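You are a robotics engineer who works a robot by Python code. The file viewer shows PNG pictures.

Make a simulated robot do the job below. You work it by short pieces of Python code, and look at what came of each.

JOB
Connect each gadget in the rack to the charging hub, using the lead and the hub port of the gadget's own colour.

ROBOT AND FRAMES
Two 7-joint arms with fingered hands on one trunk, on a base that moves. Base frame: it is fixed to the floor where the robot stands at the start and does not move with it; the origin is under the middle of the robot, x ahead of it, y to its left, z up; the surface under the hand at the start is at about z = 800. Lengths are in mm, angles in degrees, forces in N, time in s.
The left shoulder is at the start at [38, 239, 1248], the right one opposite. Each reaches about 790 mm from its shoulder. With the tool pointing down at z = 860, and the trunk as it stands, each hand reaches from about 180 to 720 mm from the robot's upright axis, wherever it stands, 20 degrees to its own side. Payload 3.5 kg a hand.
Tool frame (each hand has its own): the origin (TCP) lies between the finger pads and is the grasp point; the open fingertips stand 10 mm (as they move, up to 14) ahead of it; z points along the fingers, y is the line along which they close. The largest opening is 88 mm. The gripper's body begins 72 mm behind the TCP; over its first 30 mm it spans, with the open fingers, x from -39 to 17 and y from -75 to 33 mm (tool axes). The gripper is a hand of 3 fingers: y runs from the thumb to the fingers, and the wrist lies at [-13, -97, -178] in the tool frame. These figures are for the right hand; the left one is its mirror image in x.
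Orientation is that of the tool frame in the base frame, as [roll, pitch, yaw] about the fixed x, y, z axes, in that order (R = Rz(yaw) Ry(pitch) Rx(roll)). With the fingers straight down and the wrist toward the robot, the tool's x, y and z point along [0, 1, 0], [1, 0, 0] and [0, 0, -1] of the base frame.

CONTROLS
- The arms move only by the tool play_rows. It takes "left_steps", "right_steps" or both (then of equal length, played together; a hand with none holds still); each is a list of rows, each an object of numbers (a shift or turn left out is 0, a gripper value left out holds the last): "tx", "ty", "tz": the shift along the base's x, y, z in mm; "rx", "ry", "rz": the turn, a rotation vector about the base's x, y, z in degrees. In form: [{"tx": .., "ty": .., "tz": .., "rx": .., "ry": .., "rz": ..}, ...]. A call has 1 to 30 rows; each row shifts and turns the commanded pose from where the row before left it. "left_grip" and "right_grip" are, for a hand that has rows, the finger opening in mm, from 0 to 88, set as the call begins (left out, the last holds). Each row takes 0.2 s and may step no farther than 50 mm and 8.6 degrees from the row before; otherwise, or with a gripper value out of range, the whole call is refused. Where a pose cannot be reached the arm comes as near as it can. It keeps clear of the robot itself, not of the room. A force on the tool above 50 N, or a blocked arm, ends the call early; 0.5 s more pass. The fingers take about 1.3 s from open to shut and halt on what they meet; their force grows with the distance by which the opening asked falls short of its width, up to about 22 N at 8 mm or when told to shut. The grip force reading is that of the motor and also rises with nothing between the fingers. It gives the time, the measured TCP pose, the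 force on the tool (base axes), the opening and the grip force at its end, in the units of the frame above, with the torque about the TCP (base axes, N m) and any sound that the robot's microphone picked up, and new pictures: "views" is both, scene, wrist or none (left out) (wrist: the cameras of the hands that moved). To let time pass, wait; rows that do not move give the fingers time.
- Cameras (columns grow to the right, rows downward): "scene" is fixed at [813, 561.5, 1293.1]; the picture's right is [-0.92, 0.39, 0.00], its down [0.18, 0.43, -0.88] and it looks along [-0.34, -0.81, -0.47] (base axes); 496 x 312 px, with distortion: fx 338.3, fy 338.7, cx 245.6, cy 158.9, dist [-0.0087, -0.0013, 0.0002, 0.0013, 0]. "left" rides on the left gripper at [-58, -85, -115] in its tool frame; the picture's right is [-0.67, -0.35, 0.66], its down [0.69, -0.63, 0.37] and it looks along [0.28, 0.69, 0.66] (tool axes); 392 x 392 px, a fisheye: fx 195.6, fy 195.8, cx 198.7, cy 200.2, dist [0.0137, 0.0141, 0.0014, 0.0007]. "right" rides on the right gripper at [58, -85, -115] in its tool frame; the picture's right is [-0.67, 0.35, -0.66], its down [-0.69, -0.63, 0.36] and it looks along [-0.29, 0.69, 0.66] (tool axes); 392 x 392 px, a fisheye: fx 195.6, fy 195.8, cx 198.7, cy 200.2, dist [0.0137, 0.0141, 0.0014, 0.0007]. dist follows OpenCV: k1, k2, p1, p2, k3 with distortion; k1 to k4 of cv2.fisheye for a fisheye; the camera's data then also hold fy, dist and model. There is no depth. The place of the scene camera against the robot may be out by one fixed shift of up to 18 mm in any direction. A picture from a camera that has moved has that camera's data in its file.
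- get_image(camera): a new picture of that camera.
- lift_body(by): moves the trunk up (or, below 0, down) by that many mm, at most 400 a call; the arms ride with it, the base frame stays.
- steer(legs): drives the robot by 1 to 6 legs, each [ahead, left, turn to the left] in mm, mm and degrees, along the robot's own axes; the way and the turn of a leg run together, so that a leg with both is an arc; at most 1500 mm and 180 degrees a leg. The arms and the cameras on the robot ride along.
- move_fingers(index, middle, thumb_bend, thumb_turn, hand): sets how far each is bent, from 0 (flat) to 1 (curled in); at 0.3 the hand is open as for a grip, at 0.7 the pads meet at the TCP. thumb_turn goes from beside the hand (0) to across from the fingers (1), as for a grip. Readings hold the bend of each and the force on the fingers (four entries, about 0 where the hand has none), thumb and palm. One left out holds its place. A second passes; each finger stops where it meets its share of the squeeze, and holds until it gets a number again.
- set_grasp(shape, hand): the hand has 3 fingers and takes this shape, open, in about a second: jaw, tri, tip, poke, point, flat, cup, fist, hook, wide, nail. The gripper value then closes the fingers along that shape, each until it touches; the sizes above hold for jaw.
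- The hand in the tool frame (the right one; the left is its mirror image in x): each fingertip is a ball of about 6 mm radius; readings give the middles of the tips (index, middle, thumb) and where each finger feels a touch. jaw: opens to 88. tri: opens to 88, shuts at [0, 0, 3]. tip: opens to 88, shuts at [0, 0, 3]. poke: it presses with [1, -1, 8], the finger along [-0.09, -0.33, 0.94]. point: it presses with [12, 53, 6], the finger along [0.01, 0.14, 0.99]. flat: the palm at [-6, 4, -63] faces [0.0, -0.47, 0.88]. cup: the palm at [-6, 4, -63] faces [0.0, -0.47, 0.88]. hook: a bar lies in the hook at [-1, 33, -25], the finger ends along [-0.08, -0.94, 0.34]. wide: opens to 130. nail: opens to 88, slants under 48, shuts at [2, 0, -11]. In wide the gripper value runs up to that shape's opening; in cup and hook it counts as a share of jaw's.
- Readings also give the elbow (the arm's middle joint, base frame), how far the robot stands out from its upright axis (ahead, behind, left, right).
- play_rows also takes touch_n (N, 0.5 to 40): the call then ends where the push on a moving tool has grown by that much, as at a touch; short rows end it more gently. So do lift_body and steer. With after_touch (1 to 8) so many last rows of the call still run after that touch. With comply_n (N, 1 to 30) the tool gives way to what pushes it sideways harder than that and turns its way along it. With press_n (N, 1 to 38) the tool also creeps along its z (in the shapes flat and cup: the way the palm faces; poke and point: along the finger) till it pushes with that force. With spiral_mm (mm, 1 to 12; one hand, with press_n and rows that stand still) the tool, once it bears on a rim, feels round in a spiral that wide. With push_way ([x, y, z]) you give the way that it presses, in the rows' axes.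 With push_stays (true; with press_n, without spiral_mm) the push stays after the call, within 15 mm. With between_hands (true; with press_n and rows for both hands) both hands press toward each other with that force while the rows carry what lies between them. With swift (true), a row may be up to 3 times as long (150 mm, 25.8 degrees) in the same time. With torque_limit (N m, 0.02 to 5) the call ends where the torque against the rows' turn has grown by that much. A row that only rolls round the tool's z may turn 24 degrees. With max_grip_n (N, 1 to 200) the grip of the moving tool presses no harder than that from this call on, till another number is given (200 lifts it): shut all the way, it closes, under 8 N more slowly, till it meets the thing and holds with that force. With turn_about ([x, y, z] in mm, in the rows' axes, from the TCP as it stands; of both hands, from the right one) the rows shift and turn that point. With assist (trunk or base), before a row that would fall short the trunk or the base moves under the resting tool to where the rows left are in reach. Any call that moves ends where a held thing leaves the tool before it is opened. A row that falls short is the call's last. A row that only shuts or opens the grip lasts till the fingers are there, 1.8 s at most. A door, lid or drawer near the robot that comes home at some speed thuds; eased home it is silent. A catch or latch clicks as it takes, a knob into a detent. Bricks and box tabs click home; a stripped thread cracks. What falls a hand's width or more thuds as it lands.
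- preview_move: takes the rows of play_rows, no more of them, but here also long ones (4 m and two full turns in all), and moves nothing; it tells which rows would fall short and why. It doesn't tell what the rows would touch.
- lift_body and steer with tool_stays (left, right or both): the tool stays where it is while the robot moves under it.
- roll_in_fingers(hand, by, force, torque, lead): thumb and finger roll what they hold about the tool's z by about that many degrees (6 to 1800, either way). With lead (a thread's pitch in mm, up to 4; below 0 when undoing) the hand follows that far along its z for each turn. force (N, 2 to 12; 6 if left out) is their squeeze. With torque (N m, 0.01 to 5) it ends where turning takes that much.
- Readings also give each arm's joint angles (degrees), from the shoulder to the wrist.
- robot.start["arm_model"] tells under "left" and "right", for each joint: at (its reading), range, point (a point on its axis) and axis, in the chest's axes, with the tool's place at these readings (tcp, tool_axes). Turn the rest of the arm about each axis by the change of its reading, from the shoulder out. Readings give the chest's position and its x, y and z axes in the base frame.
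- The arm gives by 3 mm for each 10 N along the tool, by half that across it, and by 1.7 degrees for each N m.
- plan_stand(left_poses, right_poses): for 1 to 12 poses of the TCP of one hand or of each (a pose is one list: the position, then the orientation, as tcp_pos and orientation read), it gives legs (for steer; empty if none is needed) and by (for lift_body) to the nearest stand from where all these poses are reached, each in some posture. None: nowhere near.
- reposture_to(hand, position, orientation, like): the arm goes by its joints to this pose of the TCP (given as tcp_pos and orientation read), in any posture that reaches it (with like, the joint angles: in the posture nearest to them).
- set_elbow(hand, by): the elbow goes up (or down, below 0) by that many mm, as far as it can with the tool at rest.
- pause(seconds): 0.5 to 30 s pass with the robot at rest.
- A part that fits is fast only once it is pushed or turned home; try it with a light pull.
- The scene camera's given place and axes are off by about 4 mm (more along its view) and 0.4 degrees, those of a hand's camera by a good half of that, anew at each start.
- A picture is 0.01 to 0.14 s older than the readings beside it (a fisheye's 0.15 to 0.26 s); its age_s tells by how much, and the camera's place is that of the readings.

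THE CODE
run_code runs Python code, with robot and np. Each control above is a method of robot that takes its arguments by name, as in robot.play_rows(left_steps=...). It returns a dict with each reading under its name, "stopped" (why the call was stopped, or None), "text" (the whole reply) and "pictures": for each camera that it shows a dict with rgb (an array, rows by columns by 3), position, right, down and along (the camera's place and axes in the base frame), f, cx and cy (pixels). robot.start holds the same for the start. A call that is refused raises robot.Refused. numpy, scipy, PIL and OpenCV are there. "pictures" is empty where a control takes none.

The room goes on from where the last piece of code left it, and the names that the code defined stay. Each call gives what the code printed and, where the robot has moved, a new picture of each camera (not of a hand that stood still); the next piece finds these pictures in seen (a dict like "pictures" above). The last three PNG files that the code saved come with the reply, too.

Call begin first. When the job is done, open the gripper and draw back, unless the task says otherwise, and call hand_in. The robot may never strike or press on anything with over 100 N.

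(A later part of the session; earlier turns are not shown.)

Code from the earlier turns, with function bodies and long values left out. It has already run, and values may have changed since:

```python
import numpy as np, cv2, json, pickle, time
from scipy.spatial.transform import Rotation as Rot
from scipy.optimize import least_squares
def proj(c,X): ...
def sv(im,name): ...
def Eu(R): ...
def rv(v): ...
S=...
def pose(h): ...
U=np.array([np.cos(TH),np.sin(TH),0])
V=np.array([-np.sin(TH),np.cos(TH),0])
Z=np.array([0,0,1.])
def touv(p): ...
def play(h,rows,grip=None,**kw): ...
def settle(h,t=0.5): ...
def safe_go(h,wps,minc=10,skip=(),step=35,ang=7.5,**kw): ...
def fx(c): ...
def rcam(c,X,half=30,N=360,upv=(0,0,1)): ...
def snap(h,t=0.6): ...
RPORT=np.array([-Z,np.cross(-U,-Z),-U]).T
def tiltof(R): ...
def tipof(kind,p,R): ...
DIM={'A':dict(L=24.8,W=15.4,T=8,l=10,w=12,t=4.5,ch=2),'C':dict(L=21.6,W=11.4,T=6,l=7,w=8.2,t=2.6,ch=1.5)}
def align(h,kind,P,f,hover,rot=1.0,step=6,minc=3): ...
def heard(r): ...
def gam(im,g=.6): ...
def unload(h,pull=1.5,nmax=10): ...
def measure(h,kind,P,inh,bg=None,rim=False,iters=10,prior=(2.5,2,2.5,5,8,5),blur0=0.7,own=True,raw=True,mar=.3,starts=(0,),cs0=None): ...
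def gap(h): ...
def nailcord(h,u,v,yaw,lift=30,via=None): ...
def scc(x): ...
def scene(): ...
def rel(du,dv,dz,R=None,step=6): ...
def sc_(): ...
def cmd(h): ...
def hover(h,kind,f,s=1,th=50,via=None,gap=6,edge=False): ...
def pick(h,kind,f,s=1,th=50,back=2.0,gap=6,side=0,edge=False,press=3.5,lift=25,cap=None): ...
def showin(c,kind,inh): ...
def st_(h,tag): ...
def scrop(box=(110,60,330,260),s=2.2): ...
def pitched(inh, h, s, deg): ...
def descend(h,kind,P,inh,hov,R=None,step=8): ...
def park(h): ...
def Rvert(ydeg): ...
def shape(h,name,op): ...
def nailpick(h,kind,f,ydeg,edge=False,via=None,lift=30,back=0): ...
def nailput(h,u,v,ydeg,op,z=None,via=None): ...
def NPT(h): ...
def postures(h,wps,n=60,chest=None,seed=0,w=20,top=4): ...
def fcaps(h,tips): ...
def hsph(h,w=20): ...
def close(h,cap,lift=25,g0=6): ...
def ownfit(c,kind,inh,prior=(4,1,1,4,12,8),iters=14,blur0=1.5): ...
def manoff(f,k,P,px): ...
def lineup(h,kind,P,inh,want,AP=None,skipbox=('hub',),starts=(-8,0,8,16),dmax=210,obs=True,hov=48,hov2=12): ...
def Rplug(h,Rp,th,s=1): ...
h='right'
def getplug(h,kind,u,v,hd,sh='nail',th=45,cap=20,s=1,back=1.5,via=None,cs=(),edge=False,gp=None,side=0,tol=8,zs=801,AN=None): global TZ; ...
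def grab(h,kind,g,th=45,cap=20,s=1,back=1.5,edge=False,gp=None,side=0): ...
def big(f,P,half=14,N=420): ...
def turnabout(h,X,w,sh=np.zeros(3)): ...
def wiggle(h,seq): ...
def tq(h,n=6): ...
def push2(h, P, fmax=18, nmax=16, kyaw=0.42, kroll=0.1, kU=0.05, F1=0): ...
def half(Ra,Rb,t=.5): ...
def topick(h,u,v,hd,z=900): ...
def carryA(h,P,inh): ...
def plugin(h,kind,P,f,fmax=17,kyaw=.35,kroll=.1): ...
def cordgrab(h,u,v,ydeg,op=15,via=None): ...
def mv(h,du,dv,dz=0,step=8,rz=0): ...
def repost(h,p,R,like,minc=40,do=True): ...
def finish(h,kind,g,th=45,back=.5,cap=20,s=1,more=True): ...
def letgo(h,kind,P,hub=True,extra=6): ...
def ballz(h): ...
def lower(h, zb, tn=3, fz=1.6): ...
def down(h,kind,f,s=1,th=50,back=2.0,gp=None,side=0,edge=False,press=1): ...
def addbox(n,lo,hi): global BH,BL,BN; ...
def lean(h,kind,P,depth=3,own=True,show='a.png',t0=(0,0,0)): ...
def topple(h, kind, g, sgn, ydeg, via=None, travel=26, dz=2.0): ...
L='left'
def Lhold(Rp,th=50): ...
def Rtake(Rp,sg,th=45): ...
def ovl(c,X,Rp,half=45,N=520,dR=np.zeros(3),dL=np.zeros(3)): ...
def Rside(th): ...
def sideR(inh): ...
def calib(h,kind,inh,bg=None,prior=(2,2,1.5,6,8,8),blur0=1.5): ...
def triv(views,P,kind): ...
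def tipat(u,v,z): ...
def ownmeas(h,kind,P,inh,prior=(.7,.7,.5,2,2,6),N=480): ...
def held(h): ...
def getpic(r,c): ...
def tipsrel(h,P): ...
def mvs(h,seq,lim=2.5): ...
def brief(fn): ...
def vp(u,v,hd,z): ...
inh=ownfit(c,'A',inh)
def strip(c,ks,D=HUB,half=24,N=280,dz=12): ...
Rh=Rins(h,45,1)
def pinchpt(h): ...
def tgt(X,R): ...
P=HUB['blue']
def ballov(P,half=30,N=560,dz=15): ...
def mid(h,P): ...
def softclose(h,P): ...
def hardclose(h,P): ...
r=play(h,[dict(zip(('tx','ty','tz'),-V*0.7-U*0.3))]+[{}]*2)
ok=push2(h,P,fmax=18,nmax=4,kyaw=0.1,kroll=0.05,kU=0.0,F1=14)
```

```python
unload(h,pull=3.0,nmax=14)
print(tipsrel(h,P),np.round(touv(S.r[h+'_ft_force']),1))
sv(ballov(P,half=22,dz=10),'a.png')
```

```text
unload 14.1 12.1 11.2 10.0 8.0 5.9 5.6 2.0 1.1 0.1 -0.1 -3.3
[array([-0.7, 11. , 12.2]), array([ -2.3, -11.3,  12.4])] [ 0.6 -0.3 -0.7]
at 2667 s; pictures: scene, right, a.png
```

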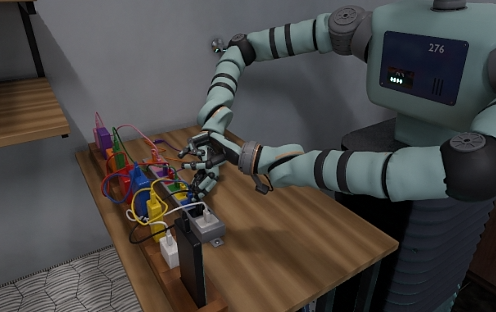

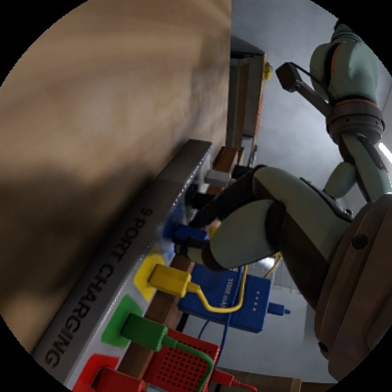

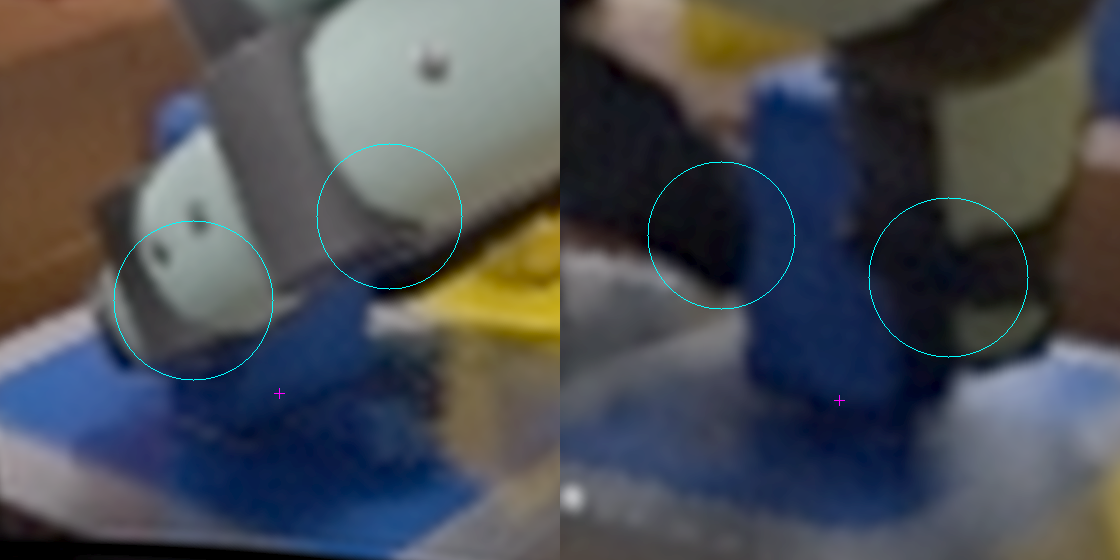

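```python
play(h,[{}]*4,grip=23)
print(tipsrel(h,P),S.r['right_finger forces'])
mv(h,-14,0,10,step=4); mv(h,-25,0,30,step=8)
cL=snap(L); cR=snap(h,0)
sv(np.vstack([strip(cL,['black','blue','yellow'],N=420,half=22),strip(cR,['black','blue','yellow'],N=420,half=22)]),'a.png')
```

```text
[array([ 0.9, 14.7, 11.1]), array([ -1.5, -21.1,  11.9])] [0.2, 0.0, 0.1, 0.1, 0.2, 0.0]
at 2672 s; pictures: scene, right, a.png
```

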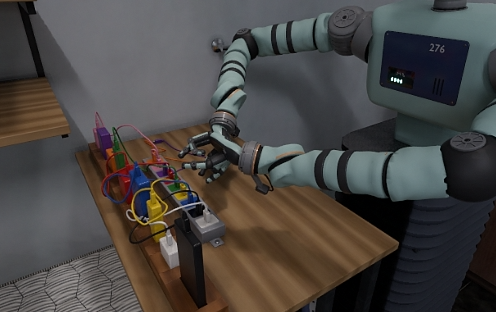

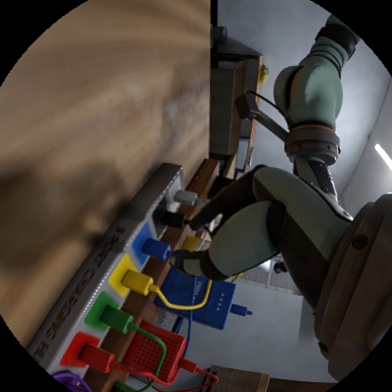

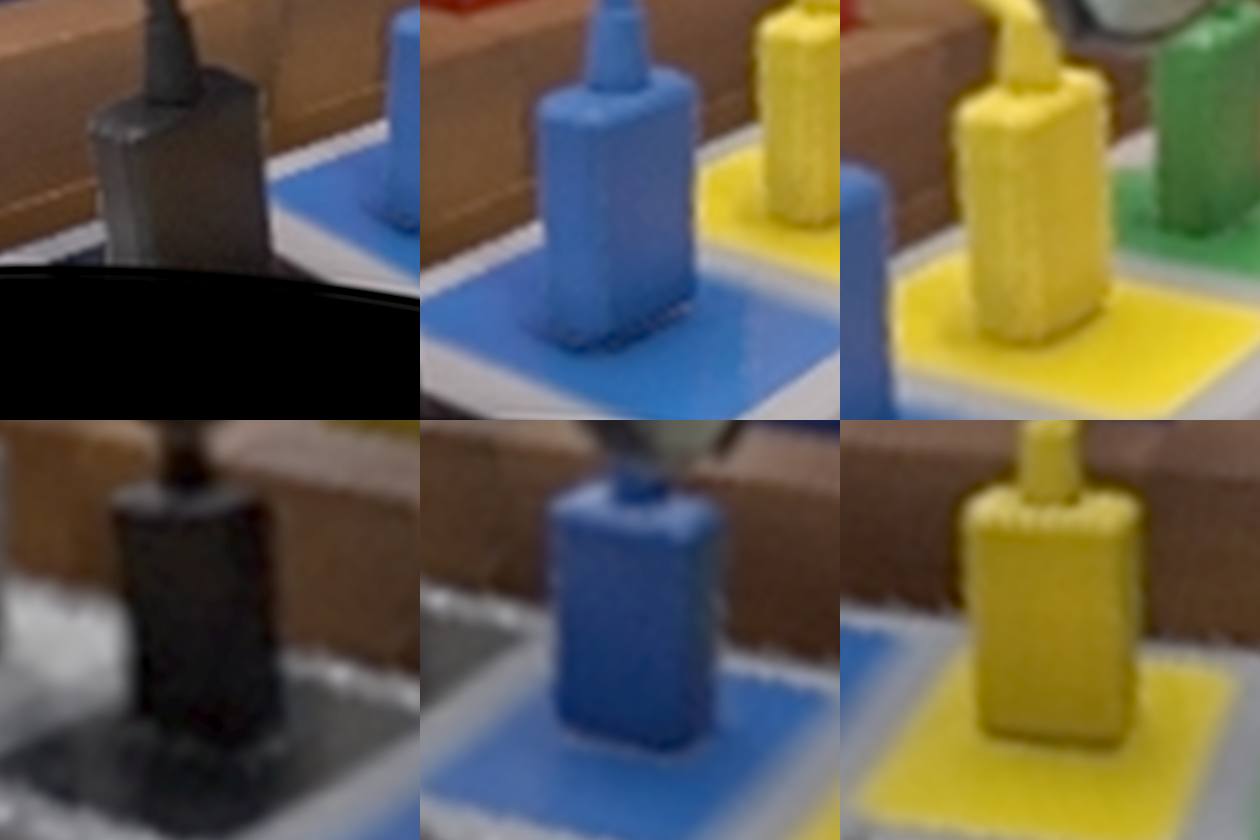

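```python
print(safe_go(h,[(tgt(P-U*14+V*1+Z*21,Rh),Rh),(tgt(P-U*0.5+V*0.5+Z*15,Rh),Rh)],minc=5,step=6,touch_n=3))
settle(h,0.6); print(tipsrel(h,P))
softclose(h,P); hardclose(h,P)
def pullup(h,P,dz,fmax=12,n=16):
    z0=mid(h,P)[2]; log=[]
    for i in range(n):
        F=touv(S.r[h+'_ft_force'])
        d=(U*F[0]+V*F[1])*0.1
        r=play(h,[dict(tx=d[0],ty=d[1],tz=1.0),{},{}])
        F=touv(r[h+'_ft_force']); z=mid(h,P)[2]-z0
        log.append('%.1f:%.1f(%.0f,%.0f)%s'%(z,F[2],F[0],F[1],heard(r) or ''))
        if z>=dz or -F[2]>fmax: break
    print(' '.join(log)); return z
pullup(h,P,6.5)
sv(ballov(P,half=22,dz=12),'a.png')
```

```text
True
[array([ 0.3, 18. , 16.1]), array([ -1.4, -17.8,  17.5])]
soft [array([ 0.3, 11.7, 16.1]), array([ -1.1, -12.6,  17.2])] 24.299999999999997 [8.0, 0.0, 0.0, 0.0, 7.3, 0.1] [ 0.4 -0.2  0.2]
hard [array([-0.3, 10. , 15.9]), array([ -1.5, -12.2,  17.2])] 22.2 [22.1, 0.1, 0.0, 0.1, 21.5, 0.1] [-0.5  1.5  0. ]
0.4:-0.3(-0,-0) -0.2:-0.1(-0,1) 1.4:-2.6(0,0) 1.1:-4.9(-1,0) 0.2:-7.2(0,1) 2.9:-8.9(1,-1) 3.6:-9.3(-0,-0) 9.6:-0.7(-0,-1)['heard: pop']
at 2685 s; pictures: scene, right, a.png
```

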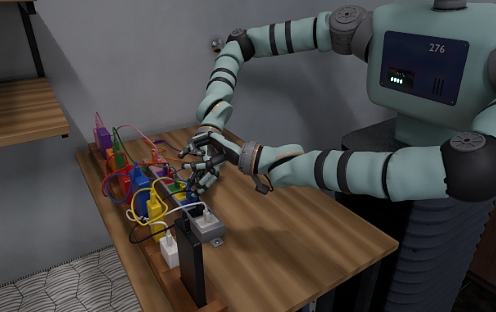

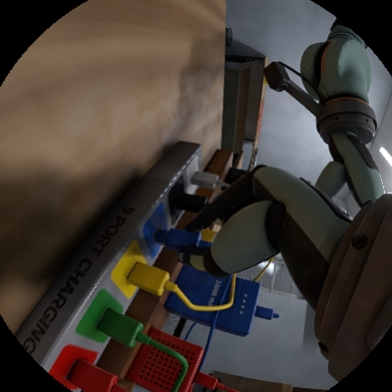

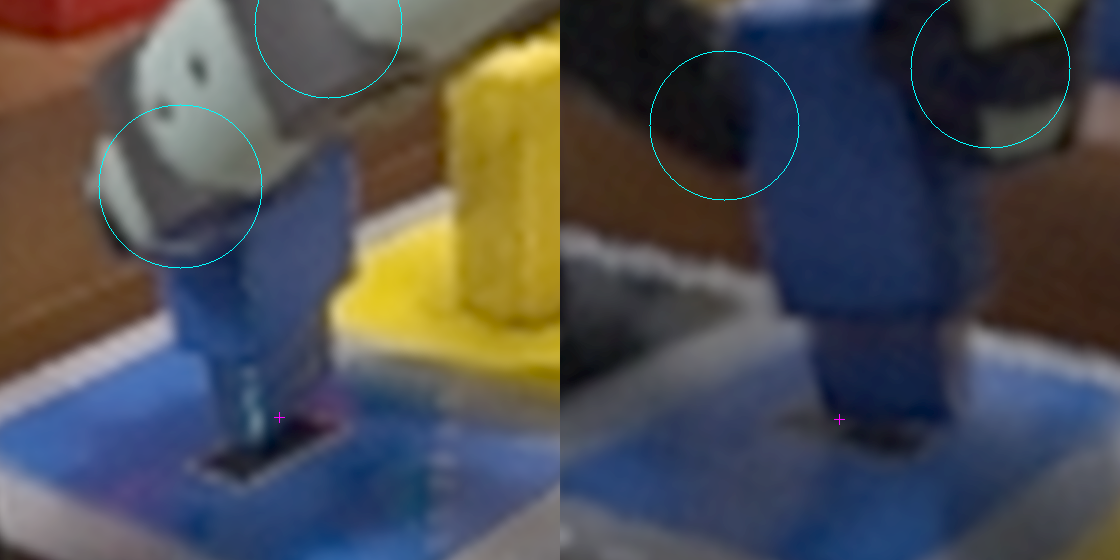

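```python
mv(h,0,0,5,step=3); settle(h,0.6)
p,R=pose(h)
print(RPORT, tipsrel(h,P), gap(h))
cands=[RPORT, RPORT@rv([180,0,0])]
ref=inh[1]
Rp=min(cands,key=lambda Rt: Rot.from_matrix((R.T@Rt).T@ref).magnitude())
ctr=pinchpt(h)-Z*3.0-V*0.5
inhB=(R.T@(ctr-p),R.T@Rp)
print(inhB[0],Eu(inhB[1]))
f=measure(h,'A',P,inhB,bg=None,starts=(-8,0,8),prior=(2,2,2,6,8,6))
S.f=f
sv(f['im2'],'m.png'); big(f,P)
```

```text
[[-0.    0.17 -0.99]
 [-0.   -0.99 -0.17]
 [-1.    0.   -0.  ]] [array([ 0.1, 10.8, 28.3]), array([ -1.8, -11.8,  30.2])] 22.6
[ 2.71 -1.    5.48] [179.76 -45.2    0.1 ]
starts [(-8, 1.11), (0, 1.17), (8, 1.43)]
tip-port [ 4.1 -1.   3.3] tilt [ -2.4 -11.2  -9.4] anch [(1.7, 0.76), (1.0, 0.72)] sd [0.4 0.5 0.6 2.  2.1 1.9] sc [28.3 23.1] centre-ball [ 1.5  1.2 -2.8]
at 2687 s; pictures: scene, right, m.png, b.png
```

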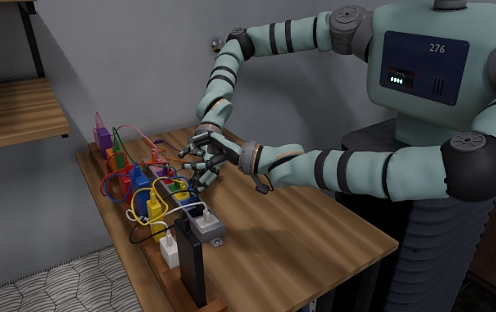

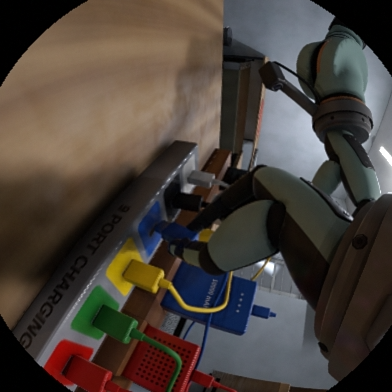

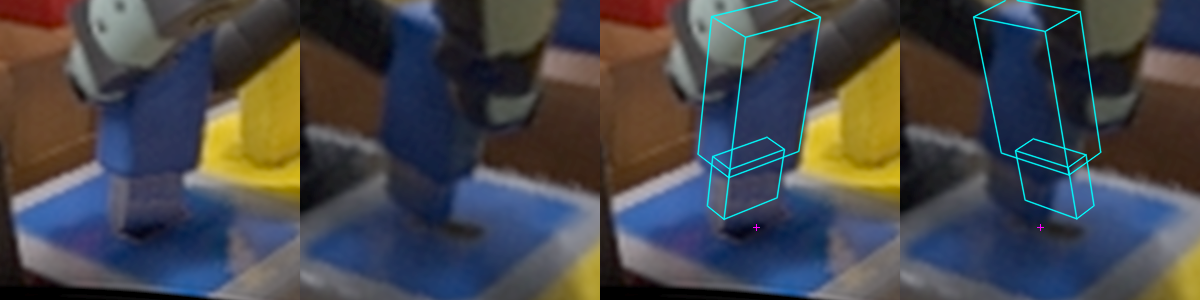

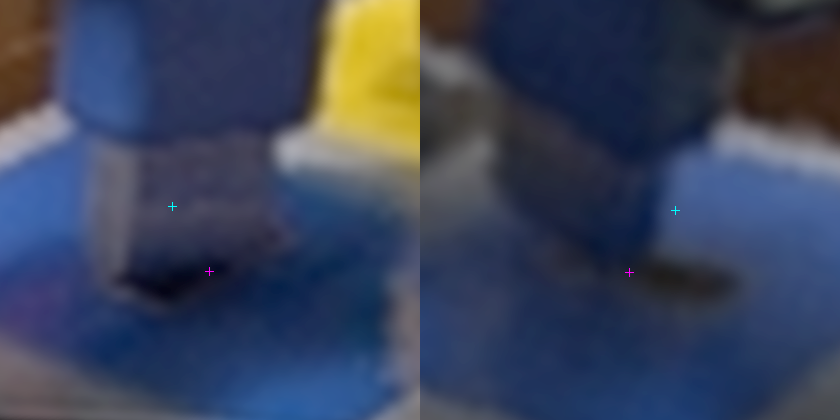

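```python
cL=snap(L,0.2); cR=snap(h,0)
rcs=[rcam(c_,P+Z*20,26,680) for c_ in (cL,cR)]
for rc in rcs: rc['rgb']=gam(rc['rgb'],0.55)
sv(np.hstack([rc['rgb'] for rc in rcs]),'a.png')
print([np.round(touv(rc['along']),2) for rc in rcs],[np.round(touv(rc['right']),2) for rc in rcs])
print(tipsrel(h,P),gap(h),S.r['right_finger forces'])
print(DIM)
```

```text
Traceback (most recent call last):
  File "code332", line 1, in <module>
    cL=snap(L,0.2); cR=snap(h,0)
Refused: 0.2 is not a number from 0.5 to 30
at 2687 s; pictures: none, as the robot has not moved
```

```python
cL=snap(L,0.5); cR=snap(h,0)
rcs=[rcam(c_,P+Z*20,26,680) for c_ in (cL,cR)]
for rc in rcs: rc['rgb']=gam(rc['rgb'],0.55)
sv(np.hstack([rc['rgb'] for rc in rcs]),'a.png')
print([np.round(touv(rc['along']),2) for rc in rcs],[np.round(touv(rc['right']),2) for rc in rcs])
print(tipsrel(h,P),gap(h),S.r['right_finger forces'])
print(DIM)
```

```text
[array([ 0.59, -0.73, -0.34]), array([ 0.79,  0.52, -0.33])] [array([-0.77, -0.63,  0.  ]), array([ 0.55, -0.83,  0.  ])]
[array([ 0. , 10.8, 28.3]), array([ -2.9, -12. ,  29.8])] 22.8 [22.3, 0.0, 0.1, 0.0, 22.2, 0.0]
{'A': {'L': 24.8, 'W': 15.4, 'T': 8, 'l': 10, 'w': 12, 't': 4.5, 'ch': 2}, 'C': {'L': 21.6, 'W': 11.4, 'T': 6, 'l': 7, 'w': 8.2, 't': 2.6, 'ch': 1.5}}
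at 2688 s; pictures: scene, a.png
```

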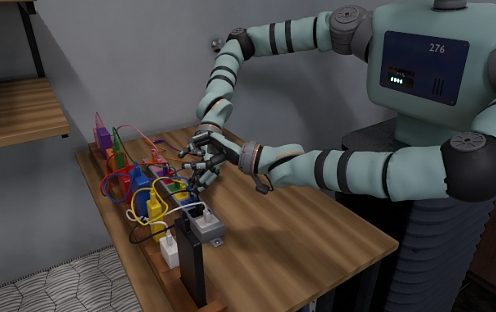

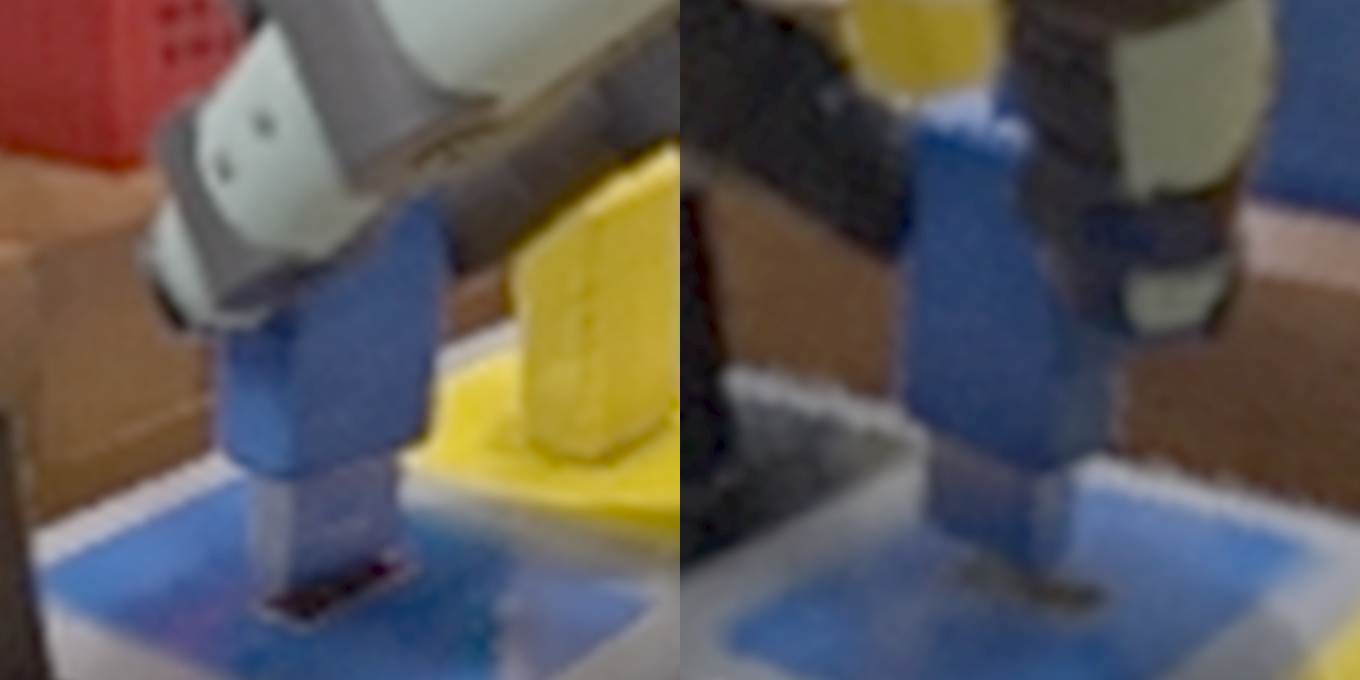

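```python
def manfit(rcs,kind,P,slots,pts,p0,R0):
    D=DIM[kind]
    offs=[np.array(s,float)-proj(rc,P) for rc,s in zip(rcs,slots)]
    def model(x):
        Rw=rv(U*x[3]+V*x[4]+Z*x[5])
        return p0+U*x[0]+V*x[1]+Z*x[2],Rw
    def X_(x,lvl,su,sv_):
        p,Rw=model(x)
        if lvl=='body': o=U*su*(D['T']/2-0.4)+V*sv_*(D['W']/2-0.4)-Z*D['L']/2
        elif lvl=='top': o=U*su*(D['T']/2-0.4)+V*sv_*(D['W']/2-0.4)+Z*D['L']/2
        else: o=U*su*D['t']/2+V*sv_*D['w']/2-Z*(D['L']/2+D['l'])
        return p+Rw@o
    def res(x):
        out=[]
        for k,lvl,su,sv_,uv in pts:
            out+=list((proj(rcs[k],X_(x,lvl,su,sv_))+offs[k]-np.array(uv))/6)
        return np.r_[out,x[3:]/15]
    s=least_squares(res,np.zeros(6))
    p,Rw=model(s.x); R=Rw@R0
    print('rms px',np.sqrt(np.mean(s.fun[:-3]**2))*6,'x',s.x.round(1),'offs',[o.round() for o in offs])
    e=touv(tipof(kind,p,R)-P); print('e',e.round(1),'tilt',tiltof(R).round(1))
    return p,R,e
pts=[(0,'body',-1,1,(295,478)),(0,'body',1,1,(220,455)),(0,'body',-1,-1,(428,437)),
     (0,'tip',-1,1,(288,592)),(0,'tip',1,1,(250,575)),(0,'tip',-1,-1,(400,548)),
     (1,'body',-1,1,(223,410)),(1,'body',-1,-1,(370,472)),(1,'body',1,-1,(438,438)),
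     (1,'tip',-1,1,(245,520)),(1,'tip',-1,-1,(355,575)),(1,'tip',1,-1,(388,555)),(1,'top',-1,1,(235,130))]
pp,RR,e=manfit(rcs,'A',P,[(337,590),(348,586)],pts,P+Z*26,Rp)
print(f.keys())
```

```text
rms px 6.042084441559878 x [-0.9  0.9 -0.3  4.2 -0.9 -4.7] offs [array([-2., 14.]), array([ 9., 10.])]
e [-0.4  2.5  3.3] tilt [ 4.2 -0.9 -4.7]
dict_keys(['p', 'R', 'd', 'off', 'sc', 'sd', 'im', 'step', 'hand', 'inh', 'cs', 'e', 'tilt', 'cs0', 'rcs', 'im2'])
at 2688 s; pictures: none, as the robot has not moved
```

```python
def mkf(h,kind,P,pp,RR):
    c=snap(h,0); p,R=c['tp2'],c['tR2']
    return dict(p=pp,R=RR,e=touv(tipof(kind,pp,RR)-P),tilt=tiltof(RR),hand=(p,R),inh=(R.T@(pp-p),R.T@RR))
f=mkf(h,'A',P,pp,RR)
print(align(h,'A',P,f,3.5,step=3))
cL=snap(L,0.8); cR=snap(h,0)
rcs=[rcam(c_,P+Z*20,26,680) for c_ in (cL,cR)]
for rc in rcs: rc['rgb']=gam(rc['rgb'],0.55)
sv(np.hstack([rc['rgb'] for rc in rcs]),'a.png')
print(tipsrel(h,P),gap(h),S.r['right_finger forces'])
```

```text
True
[array([-0.1,  9.5, 28.8]), array([ -2.4, -13.5,  29.7])] 22.8 [21.1, 0.0, 0.1, 0.0, 21.2, 0.1]
at 2691 s; pictures: scene, right, a.png
```

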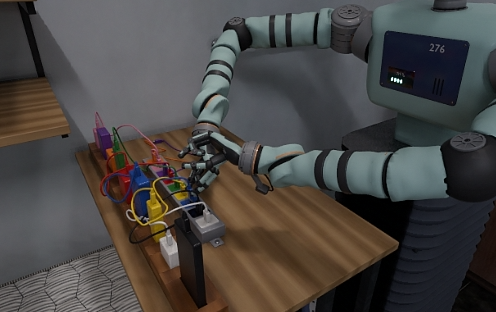

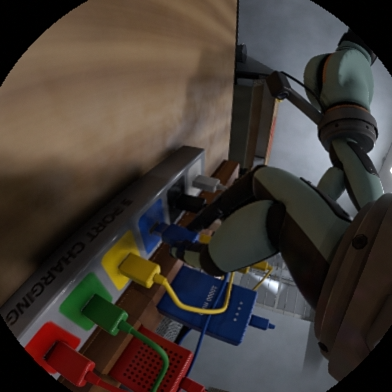

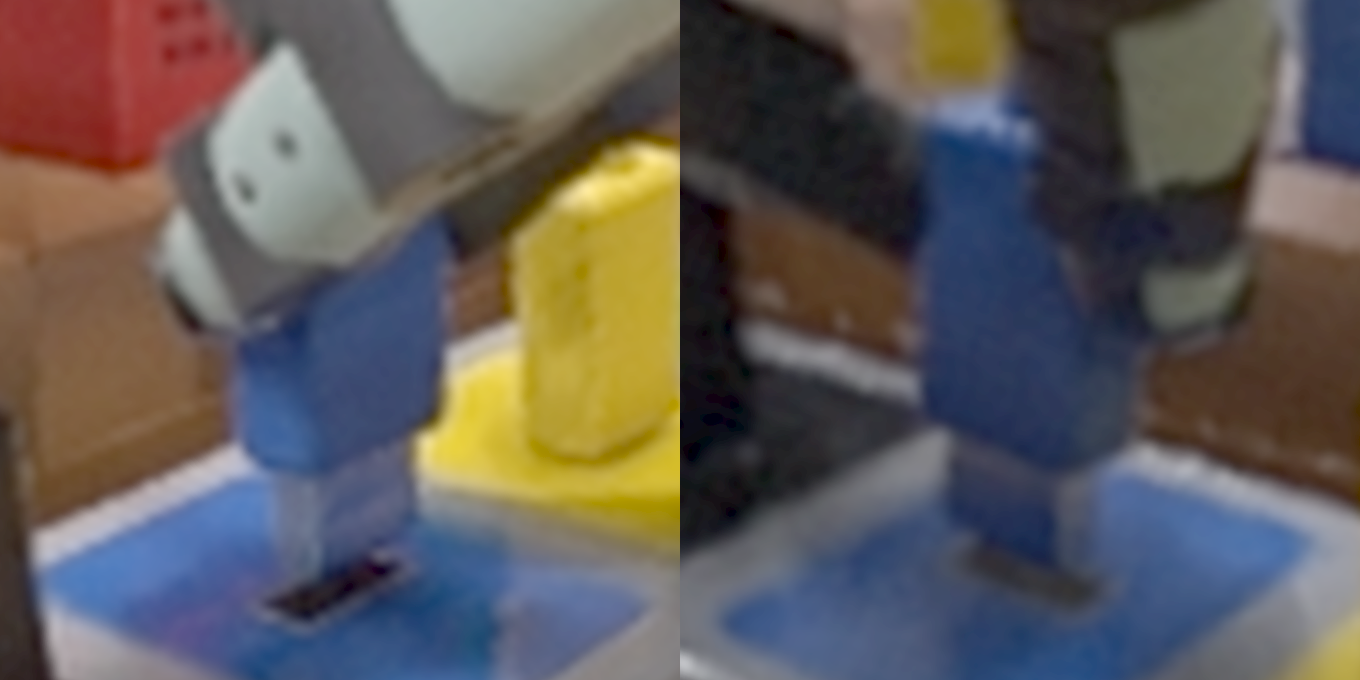

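```python
pp=P+U*(-0.6)+Z*(3.8+22.4)
f=mkf(h,'A',P,pp,Rp)
print(f['e'],f['tilt'])
S.fw=U
ok=plugin(h,'A',P,f,kyaw=0.1,kroll=0.05,fmax=16)
print(ok,tipsrel(h,P))
sv(ballov(P,half=22,dz=12),'a.png')
```

```text
[-0.6  0.   3.8] [0. 0. 0.]
1.5:0(-1,0)g22,w22 0.5:-1(0,-0)g22,w22 -0.5:1(-0,-0)g22,w22 -1.5:1(1,0)g22,w23 -2.5:4(1,0)g23,w23
1:5(1,1)T30,w23 2:5(1,2)T0,w23 3:8(1,2)T-40,w23 4:9(-0,2)T0,w23 5:11(0,1)T-20,w23 6:11(0,1)T10,w23 7:14(-0,2)T0,w23 8:14(0,3)T-20,w22 9:16(-0,3)T0,w23 10:8(1,1)T0,w16 11:10(-0,1)T-40,w16 12:11(1,2)T-20,w16 13:10(-1,3)T0,w17 14:11(0,4)T-30,w16 15:12(-1,3)T-30,w15 16:12(-1,5)T-20,w16 17:12(-0,4)T-40,w16 18:13(-2,6)T-50,w16
False [array([ 0.4, 11.7,  9.9]), array([ 1.6, -3.9, 14.5])]
at 2709 s; pictures: scene, right, a.png
```

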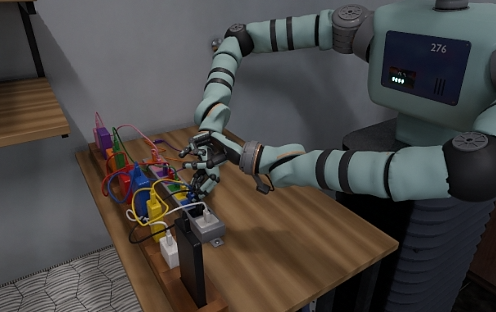

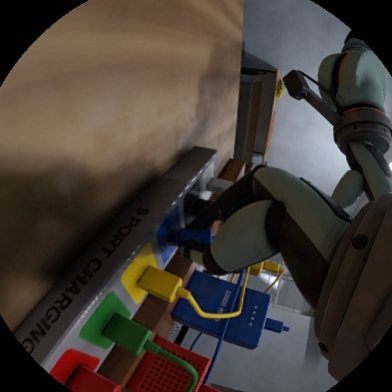

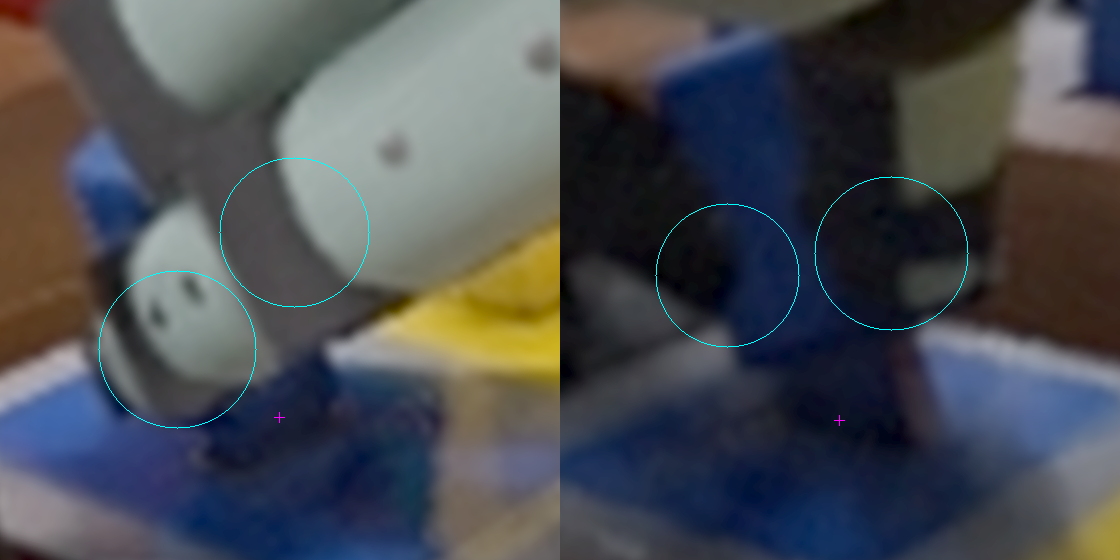

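```python
def ease(h,Fz=1.5,n=14,k=0.2,Ft=(0,0)):
    log=[]
    for i in range(n):
        settle(h,0.5); F=touv(S.r[h+'_ft_force'])
        eu,ev,ez=F[0]-Ft[0],F[1]-Ft[1],F[2]-Fz
        log.append('%.1f(%.1f,%.1f)w%.0f%s'%(F[2],F[0],F[1],gap(h),heard(S.r) or ''))
        if abs(ez)<0.8 and abs(eu)<0.9 and abs(ev)<0.9: break
        d=U*np.clip(eu*k,-.8,.8)+V*np.clip(ev*k,-.8,.8)+Z*np.clip(ez*0.35,-1,1.2)
        r=play(h,[dict(tx=d[0],ty=d[1],tz=d[2]),{}])
        if heard(r): log.append(str(heard(r)))
    print(' '.join(log))
ease(h,2.0)
def two(P,half=26,dz=18,N=680,g=0.5):
    global rcs
    cL=snap(L,0.6); cR=snap(h,0)
    rcs=[rcam(c_,P+Z*dz,half,N) for c_ in (cL,cR)]
    for rc in rcs: rc['rgb']=gam(rc['rgb'],g)
    sv(np.hstack([rc['rgb'] for rc in rcs]),'a.png')
    print(tipsrel(h,P),round(gap(h),1),S.r[h+'_finger forces'],np.round(touv(S.r[h+'_ft_force']),1))
two(P)
```

```text
13.1(-1.7,5.5)w16 11.1(0.1,3.6)w17 11.3(0.1,2.4)w17 8.5(1.2,1.6)w18 7.8(0.6,-0.7)w16 4.1(0.6,-0.2)w16 4.5(0.4,0.4)w17 2.6(0.3,1.7)w17 -0.5(-0.8,2.4)w17 0.8(-1.0,2.1)w17 1.4(0.4,1.9)w17 1.8(-0.7,-0.4)w16
[array([ 0.8,  9. , 12.5]), array([ 0.2, -6.8, 12.8])] 15.8 [20.9, 0.0, 0.1, 0.1, 20.5, 0.1] [-1.2  0.3  1.4]
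at 2722 s; pictures: scene, a.png
```

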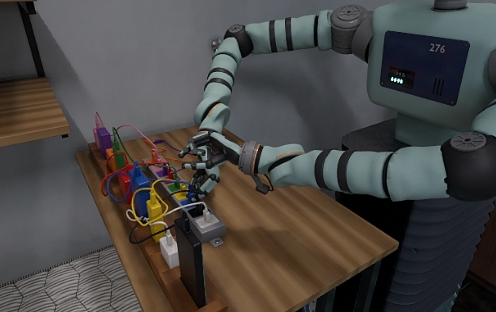

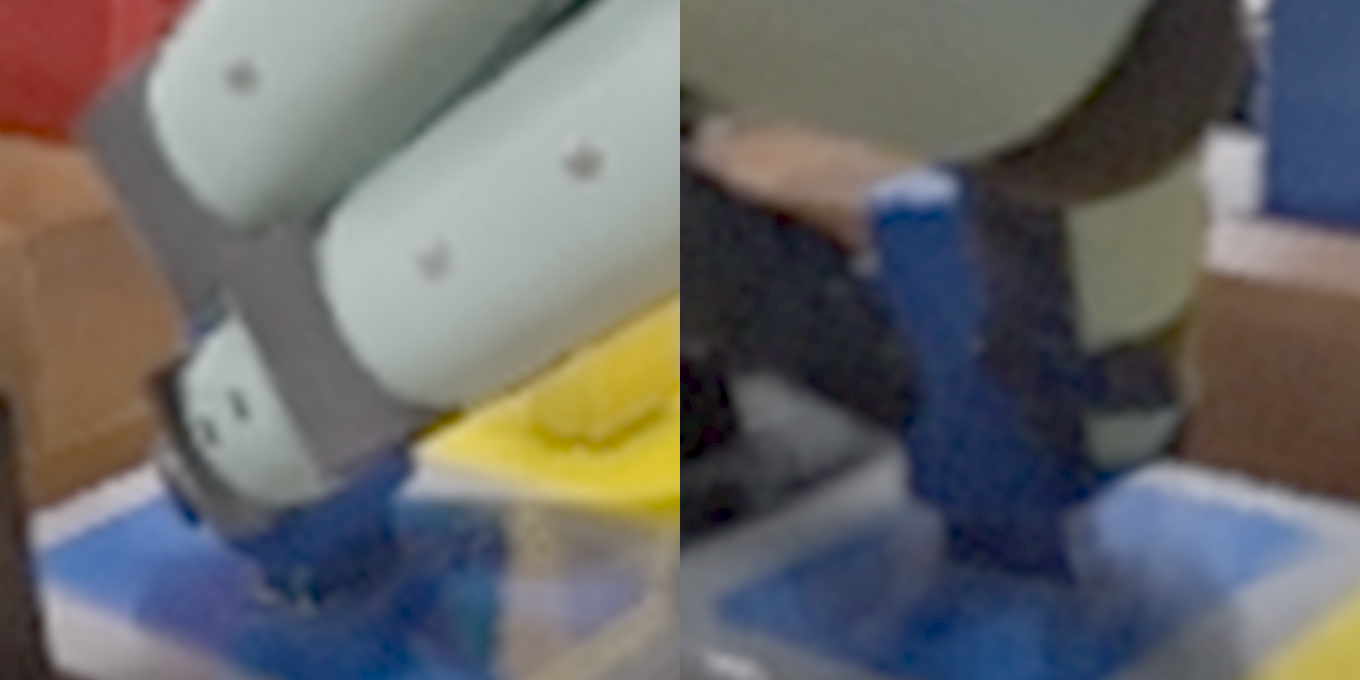

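```python
def stepf(h,du,dv,dz,w=(0,0,0)):
    d=U*du+V*dv+Z*dz; W=U*w[0]+V*w[1]+Z*w[2]
    r=play(h,[dict(tx=d[0],ty=d[1],tz=d[2],rx=W[0],ry=W[1],rz=W[2]),{},{},{}])
    print((du,dv,dz),np.round(touv(r[h+'_ft_force']),1),np.round(mid(h,P),1),round(gap(h),1),heard(r) or '')
    return r
for d in [(0,-1,0),(0,-1,-0.7),(0,0,-1),(0,0,-1),(0,0,-1)]:
    stepf(h,*d)
two(P)
```

```text
(0, -1, 0) [-1.5  2.   2.9] [-0.2  1.8 12.4] 17.5 
(0, -1, -0.7) [-0.3  4.   3.7] [ 0.1  1.8 12.8] 16.2 
(0, 0, -1) [0.  3.6 4.2] [ 0.1  1.8 12.8] 16.2 
(0, 0, -1) [-0.9  4.3  5.4] [ 0.4  1.6 12.2] 16.1 
(0, 0, -1) [0.3 3.  5.7] [ 0.2  1.7 12. ] 16.1 
[array([ 0. ,  9.7, 10.5]), array([ 0.2, -6.3, 13.3])] 16.1 [21.2, 0.1, 0.0, 0.0, 19.2, 0.0] [0.6 4.4 6.8]
at 2727 s; pictures: scene, a.png
```

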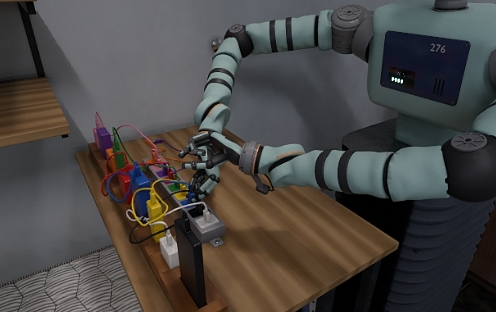

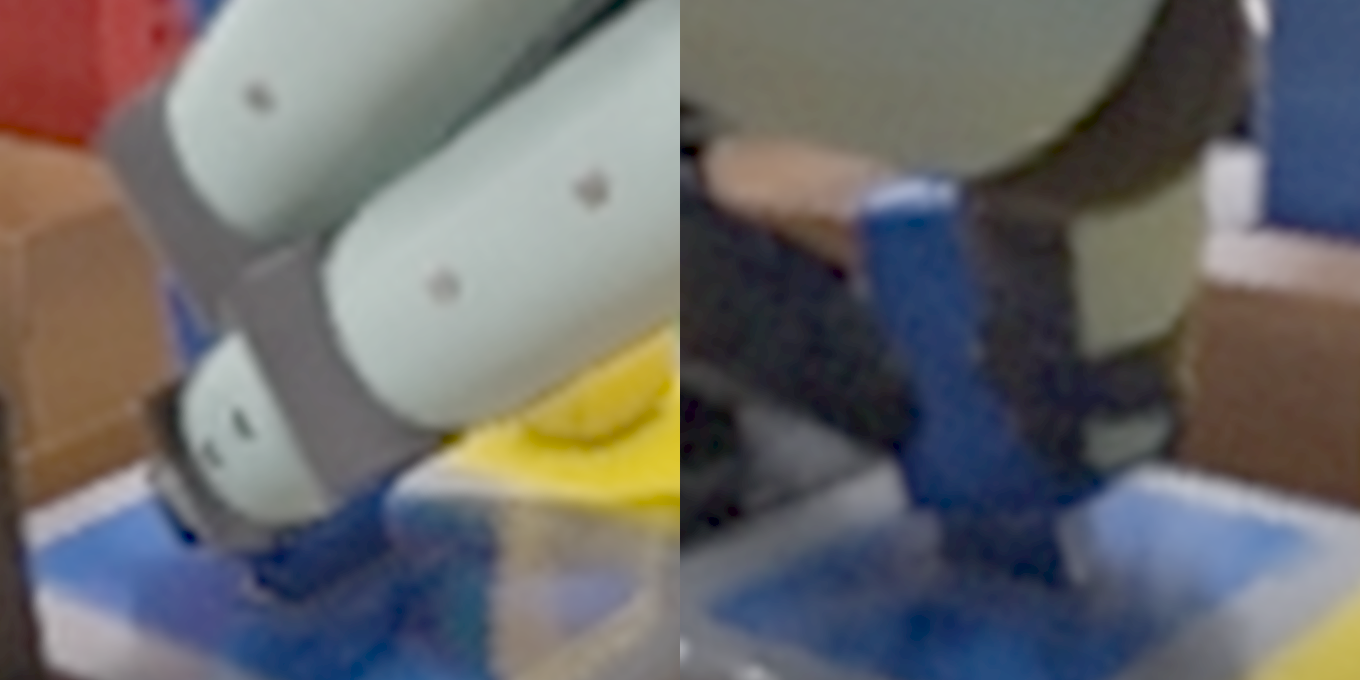

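```python
ease(h,1.0)
play(h,[{}]*1,grip=0,max_grip_n=4); settle(h,0.6); print(gap(h),S.r[h+'_finger forces'])
play(h,[{}]*5,grip=22)
two(P)
```

```text
6.9(0.3,2.2)w16 5.0(0.4,2.8)w16 4.2(0.7,1.4)w16 2.5(-0.4,0.4)w16 0.9(0.1,0.9)w16 0.7(0.1,0.3)w16
17.7 [3.9, 0.1, 0.0, 0.0, 3.4, 0.1]
[array([ 1. , 19.1, 13.6]), array([  1.2, -15.5,  15.1])] 34.6 [0.0, 0.0, 0.1, 0.0, 0.0, 0.1] [-0.4  0.5 -0.5]
at 2736 s; pictures: scene, right, a.png
```

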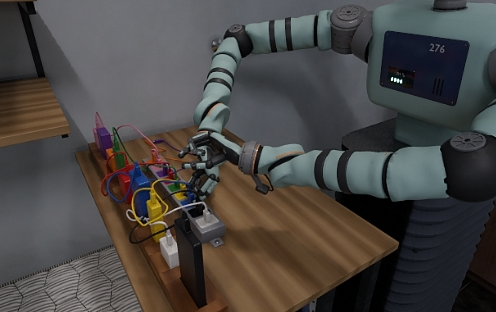

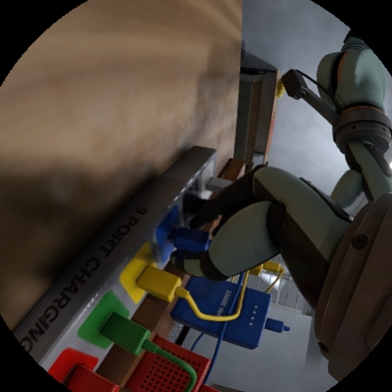

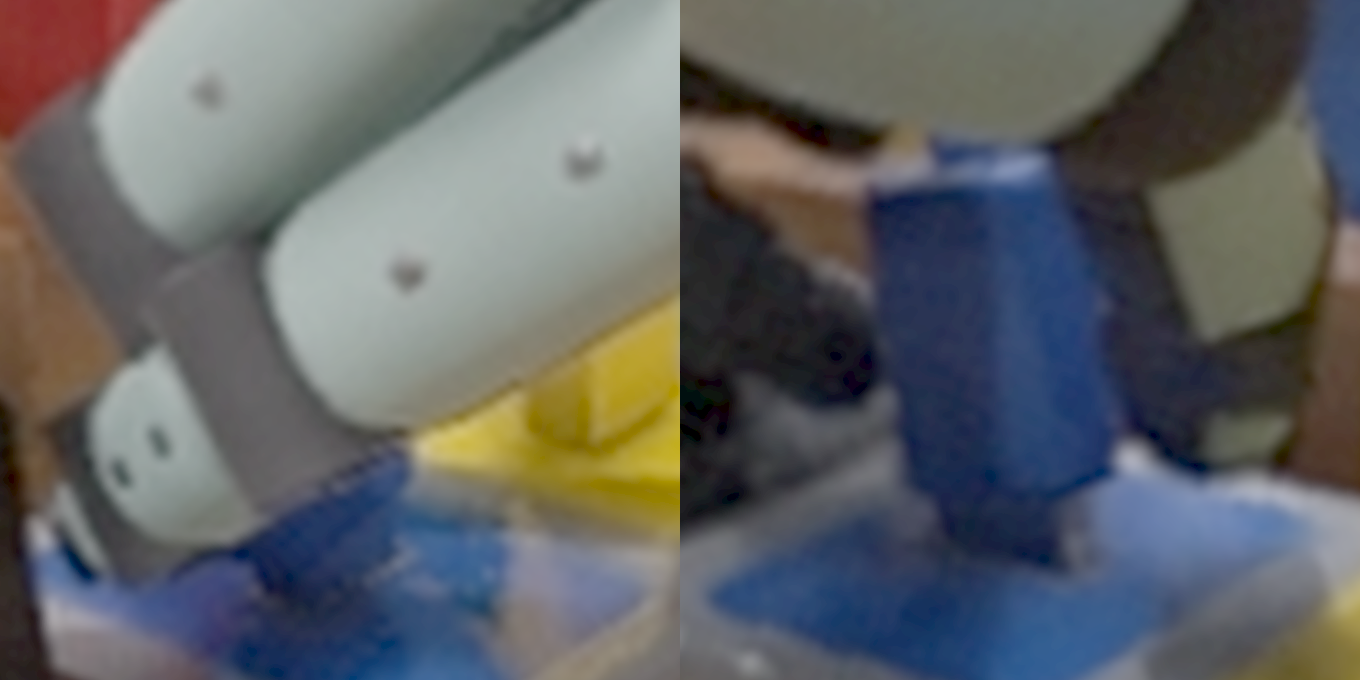

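```python
print(Eu(cmd(h)[1]),Eu(Rh))
print(safe_go(h,[(tgt(P-U*0.7+V*2.5+Z*20,Rh),Rh)],minc=5,step=3,ang=2.5))
settle(h,0.6); print(tipsrel(h,P),S.r[h+'_finger forces'])
e=mid(h,P)-np.array([-0.7,1.5,20]); mv(h,-e[0],-e[1],-e[2]); settle(h,0.6); print(tipsrel(h,P),S.r[h+'_finger forces'])
softclose(h,P)
two(P)
```

```text
[-175.3   44.  -163.9] [-180.    45.  -170.2]
True
[array([-0.1, 19.3, 18.2]), array([ -1.6, -15.3,  17.5])] [0.1, 0.1, 0.0, 0.0, 0.0, 0.0]
[array([-0.2, 20. , 20.3]), array([ -1.7, -14.6,  19.6])] [0.1, 0.1, 0.1, 0.0, 0.0, 0.0]
soft [array([-1.5, 15.1, 19.4]), array([-2. , -9.4, 21. ])] 24.5 [6.2, 0.1, 0.0, 0.0, 5.3, 0.0] [-0.   1.1 -0.6]
[array([-1.5, 15.1, 19.4]), array([-2. , -9.4, 21. ])] 24.5 [6.2, 0.0, 0.0, 0.0, 5.3, 0.0] [0.7 1.1 0.7]
at 2742 s; pictures: scene, right, a.png
```

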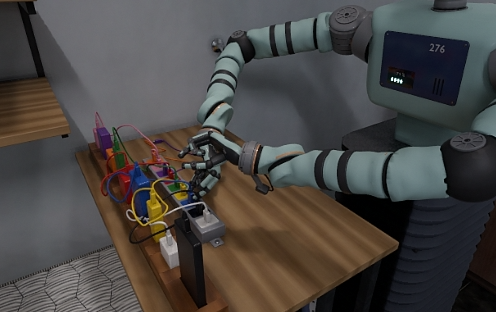

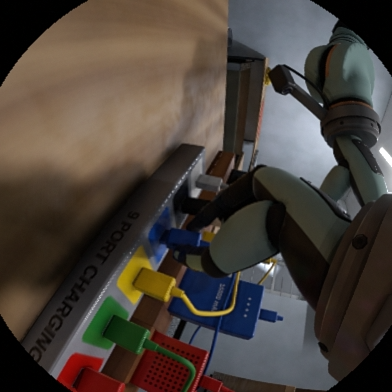

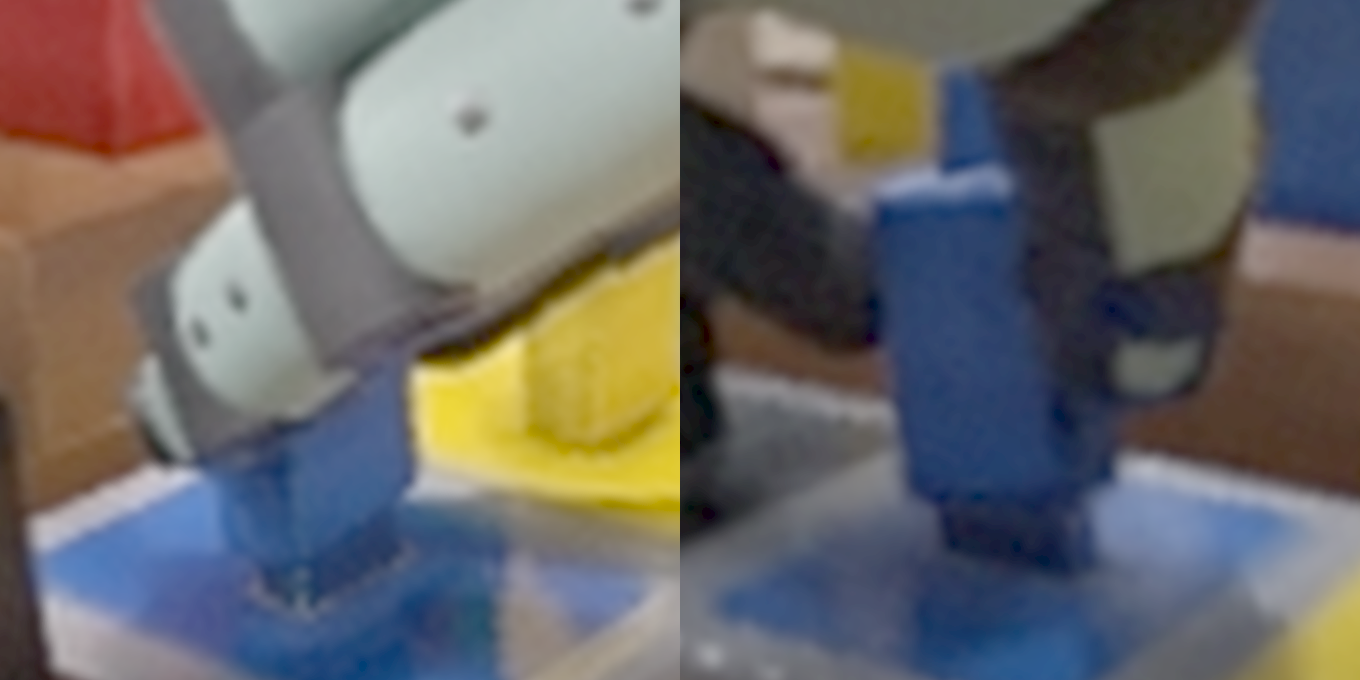

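```python
for d in [(0.4,-1.2,0),(0,-1.2,0),(0,-1,0)]: stepf(h,*d)
two(P)
```

```text
(0.4, -1.2, 0) [-0.   1.1 -0.8] [-1.6  0.9 20.8] 24.5 
(0, -1.2, 0) [0.4 2.1 1.3] [-2.   1.2 20.2] 24.3 
(0, -1, 0) [-0.3  1.9  3.4] [-0.6 -0.7 19.3] 24.6 
[array([-0.7, 11.5, 19.5]), array([ -0.5, -13.1,  19.1])] 24.6 [7.3, 0.0, 0.0, 0.0, 5.3, 0.1] [-1.  2.  3.]
at 2746 s; pictures: scene, a.png
```

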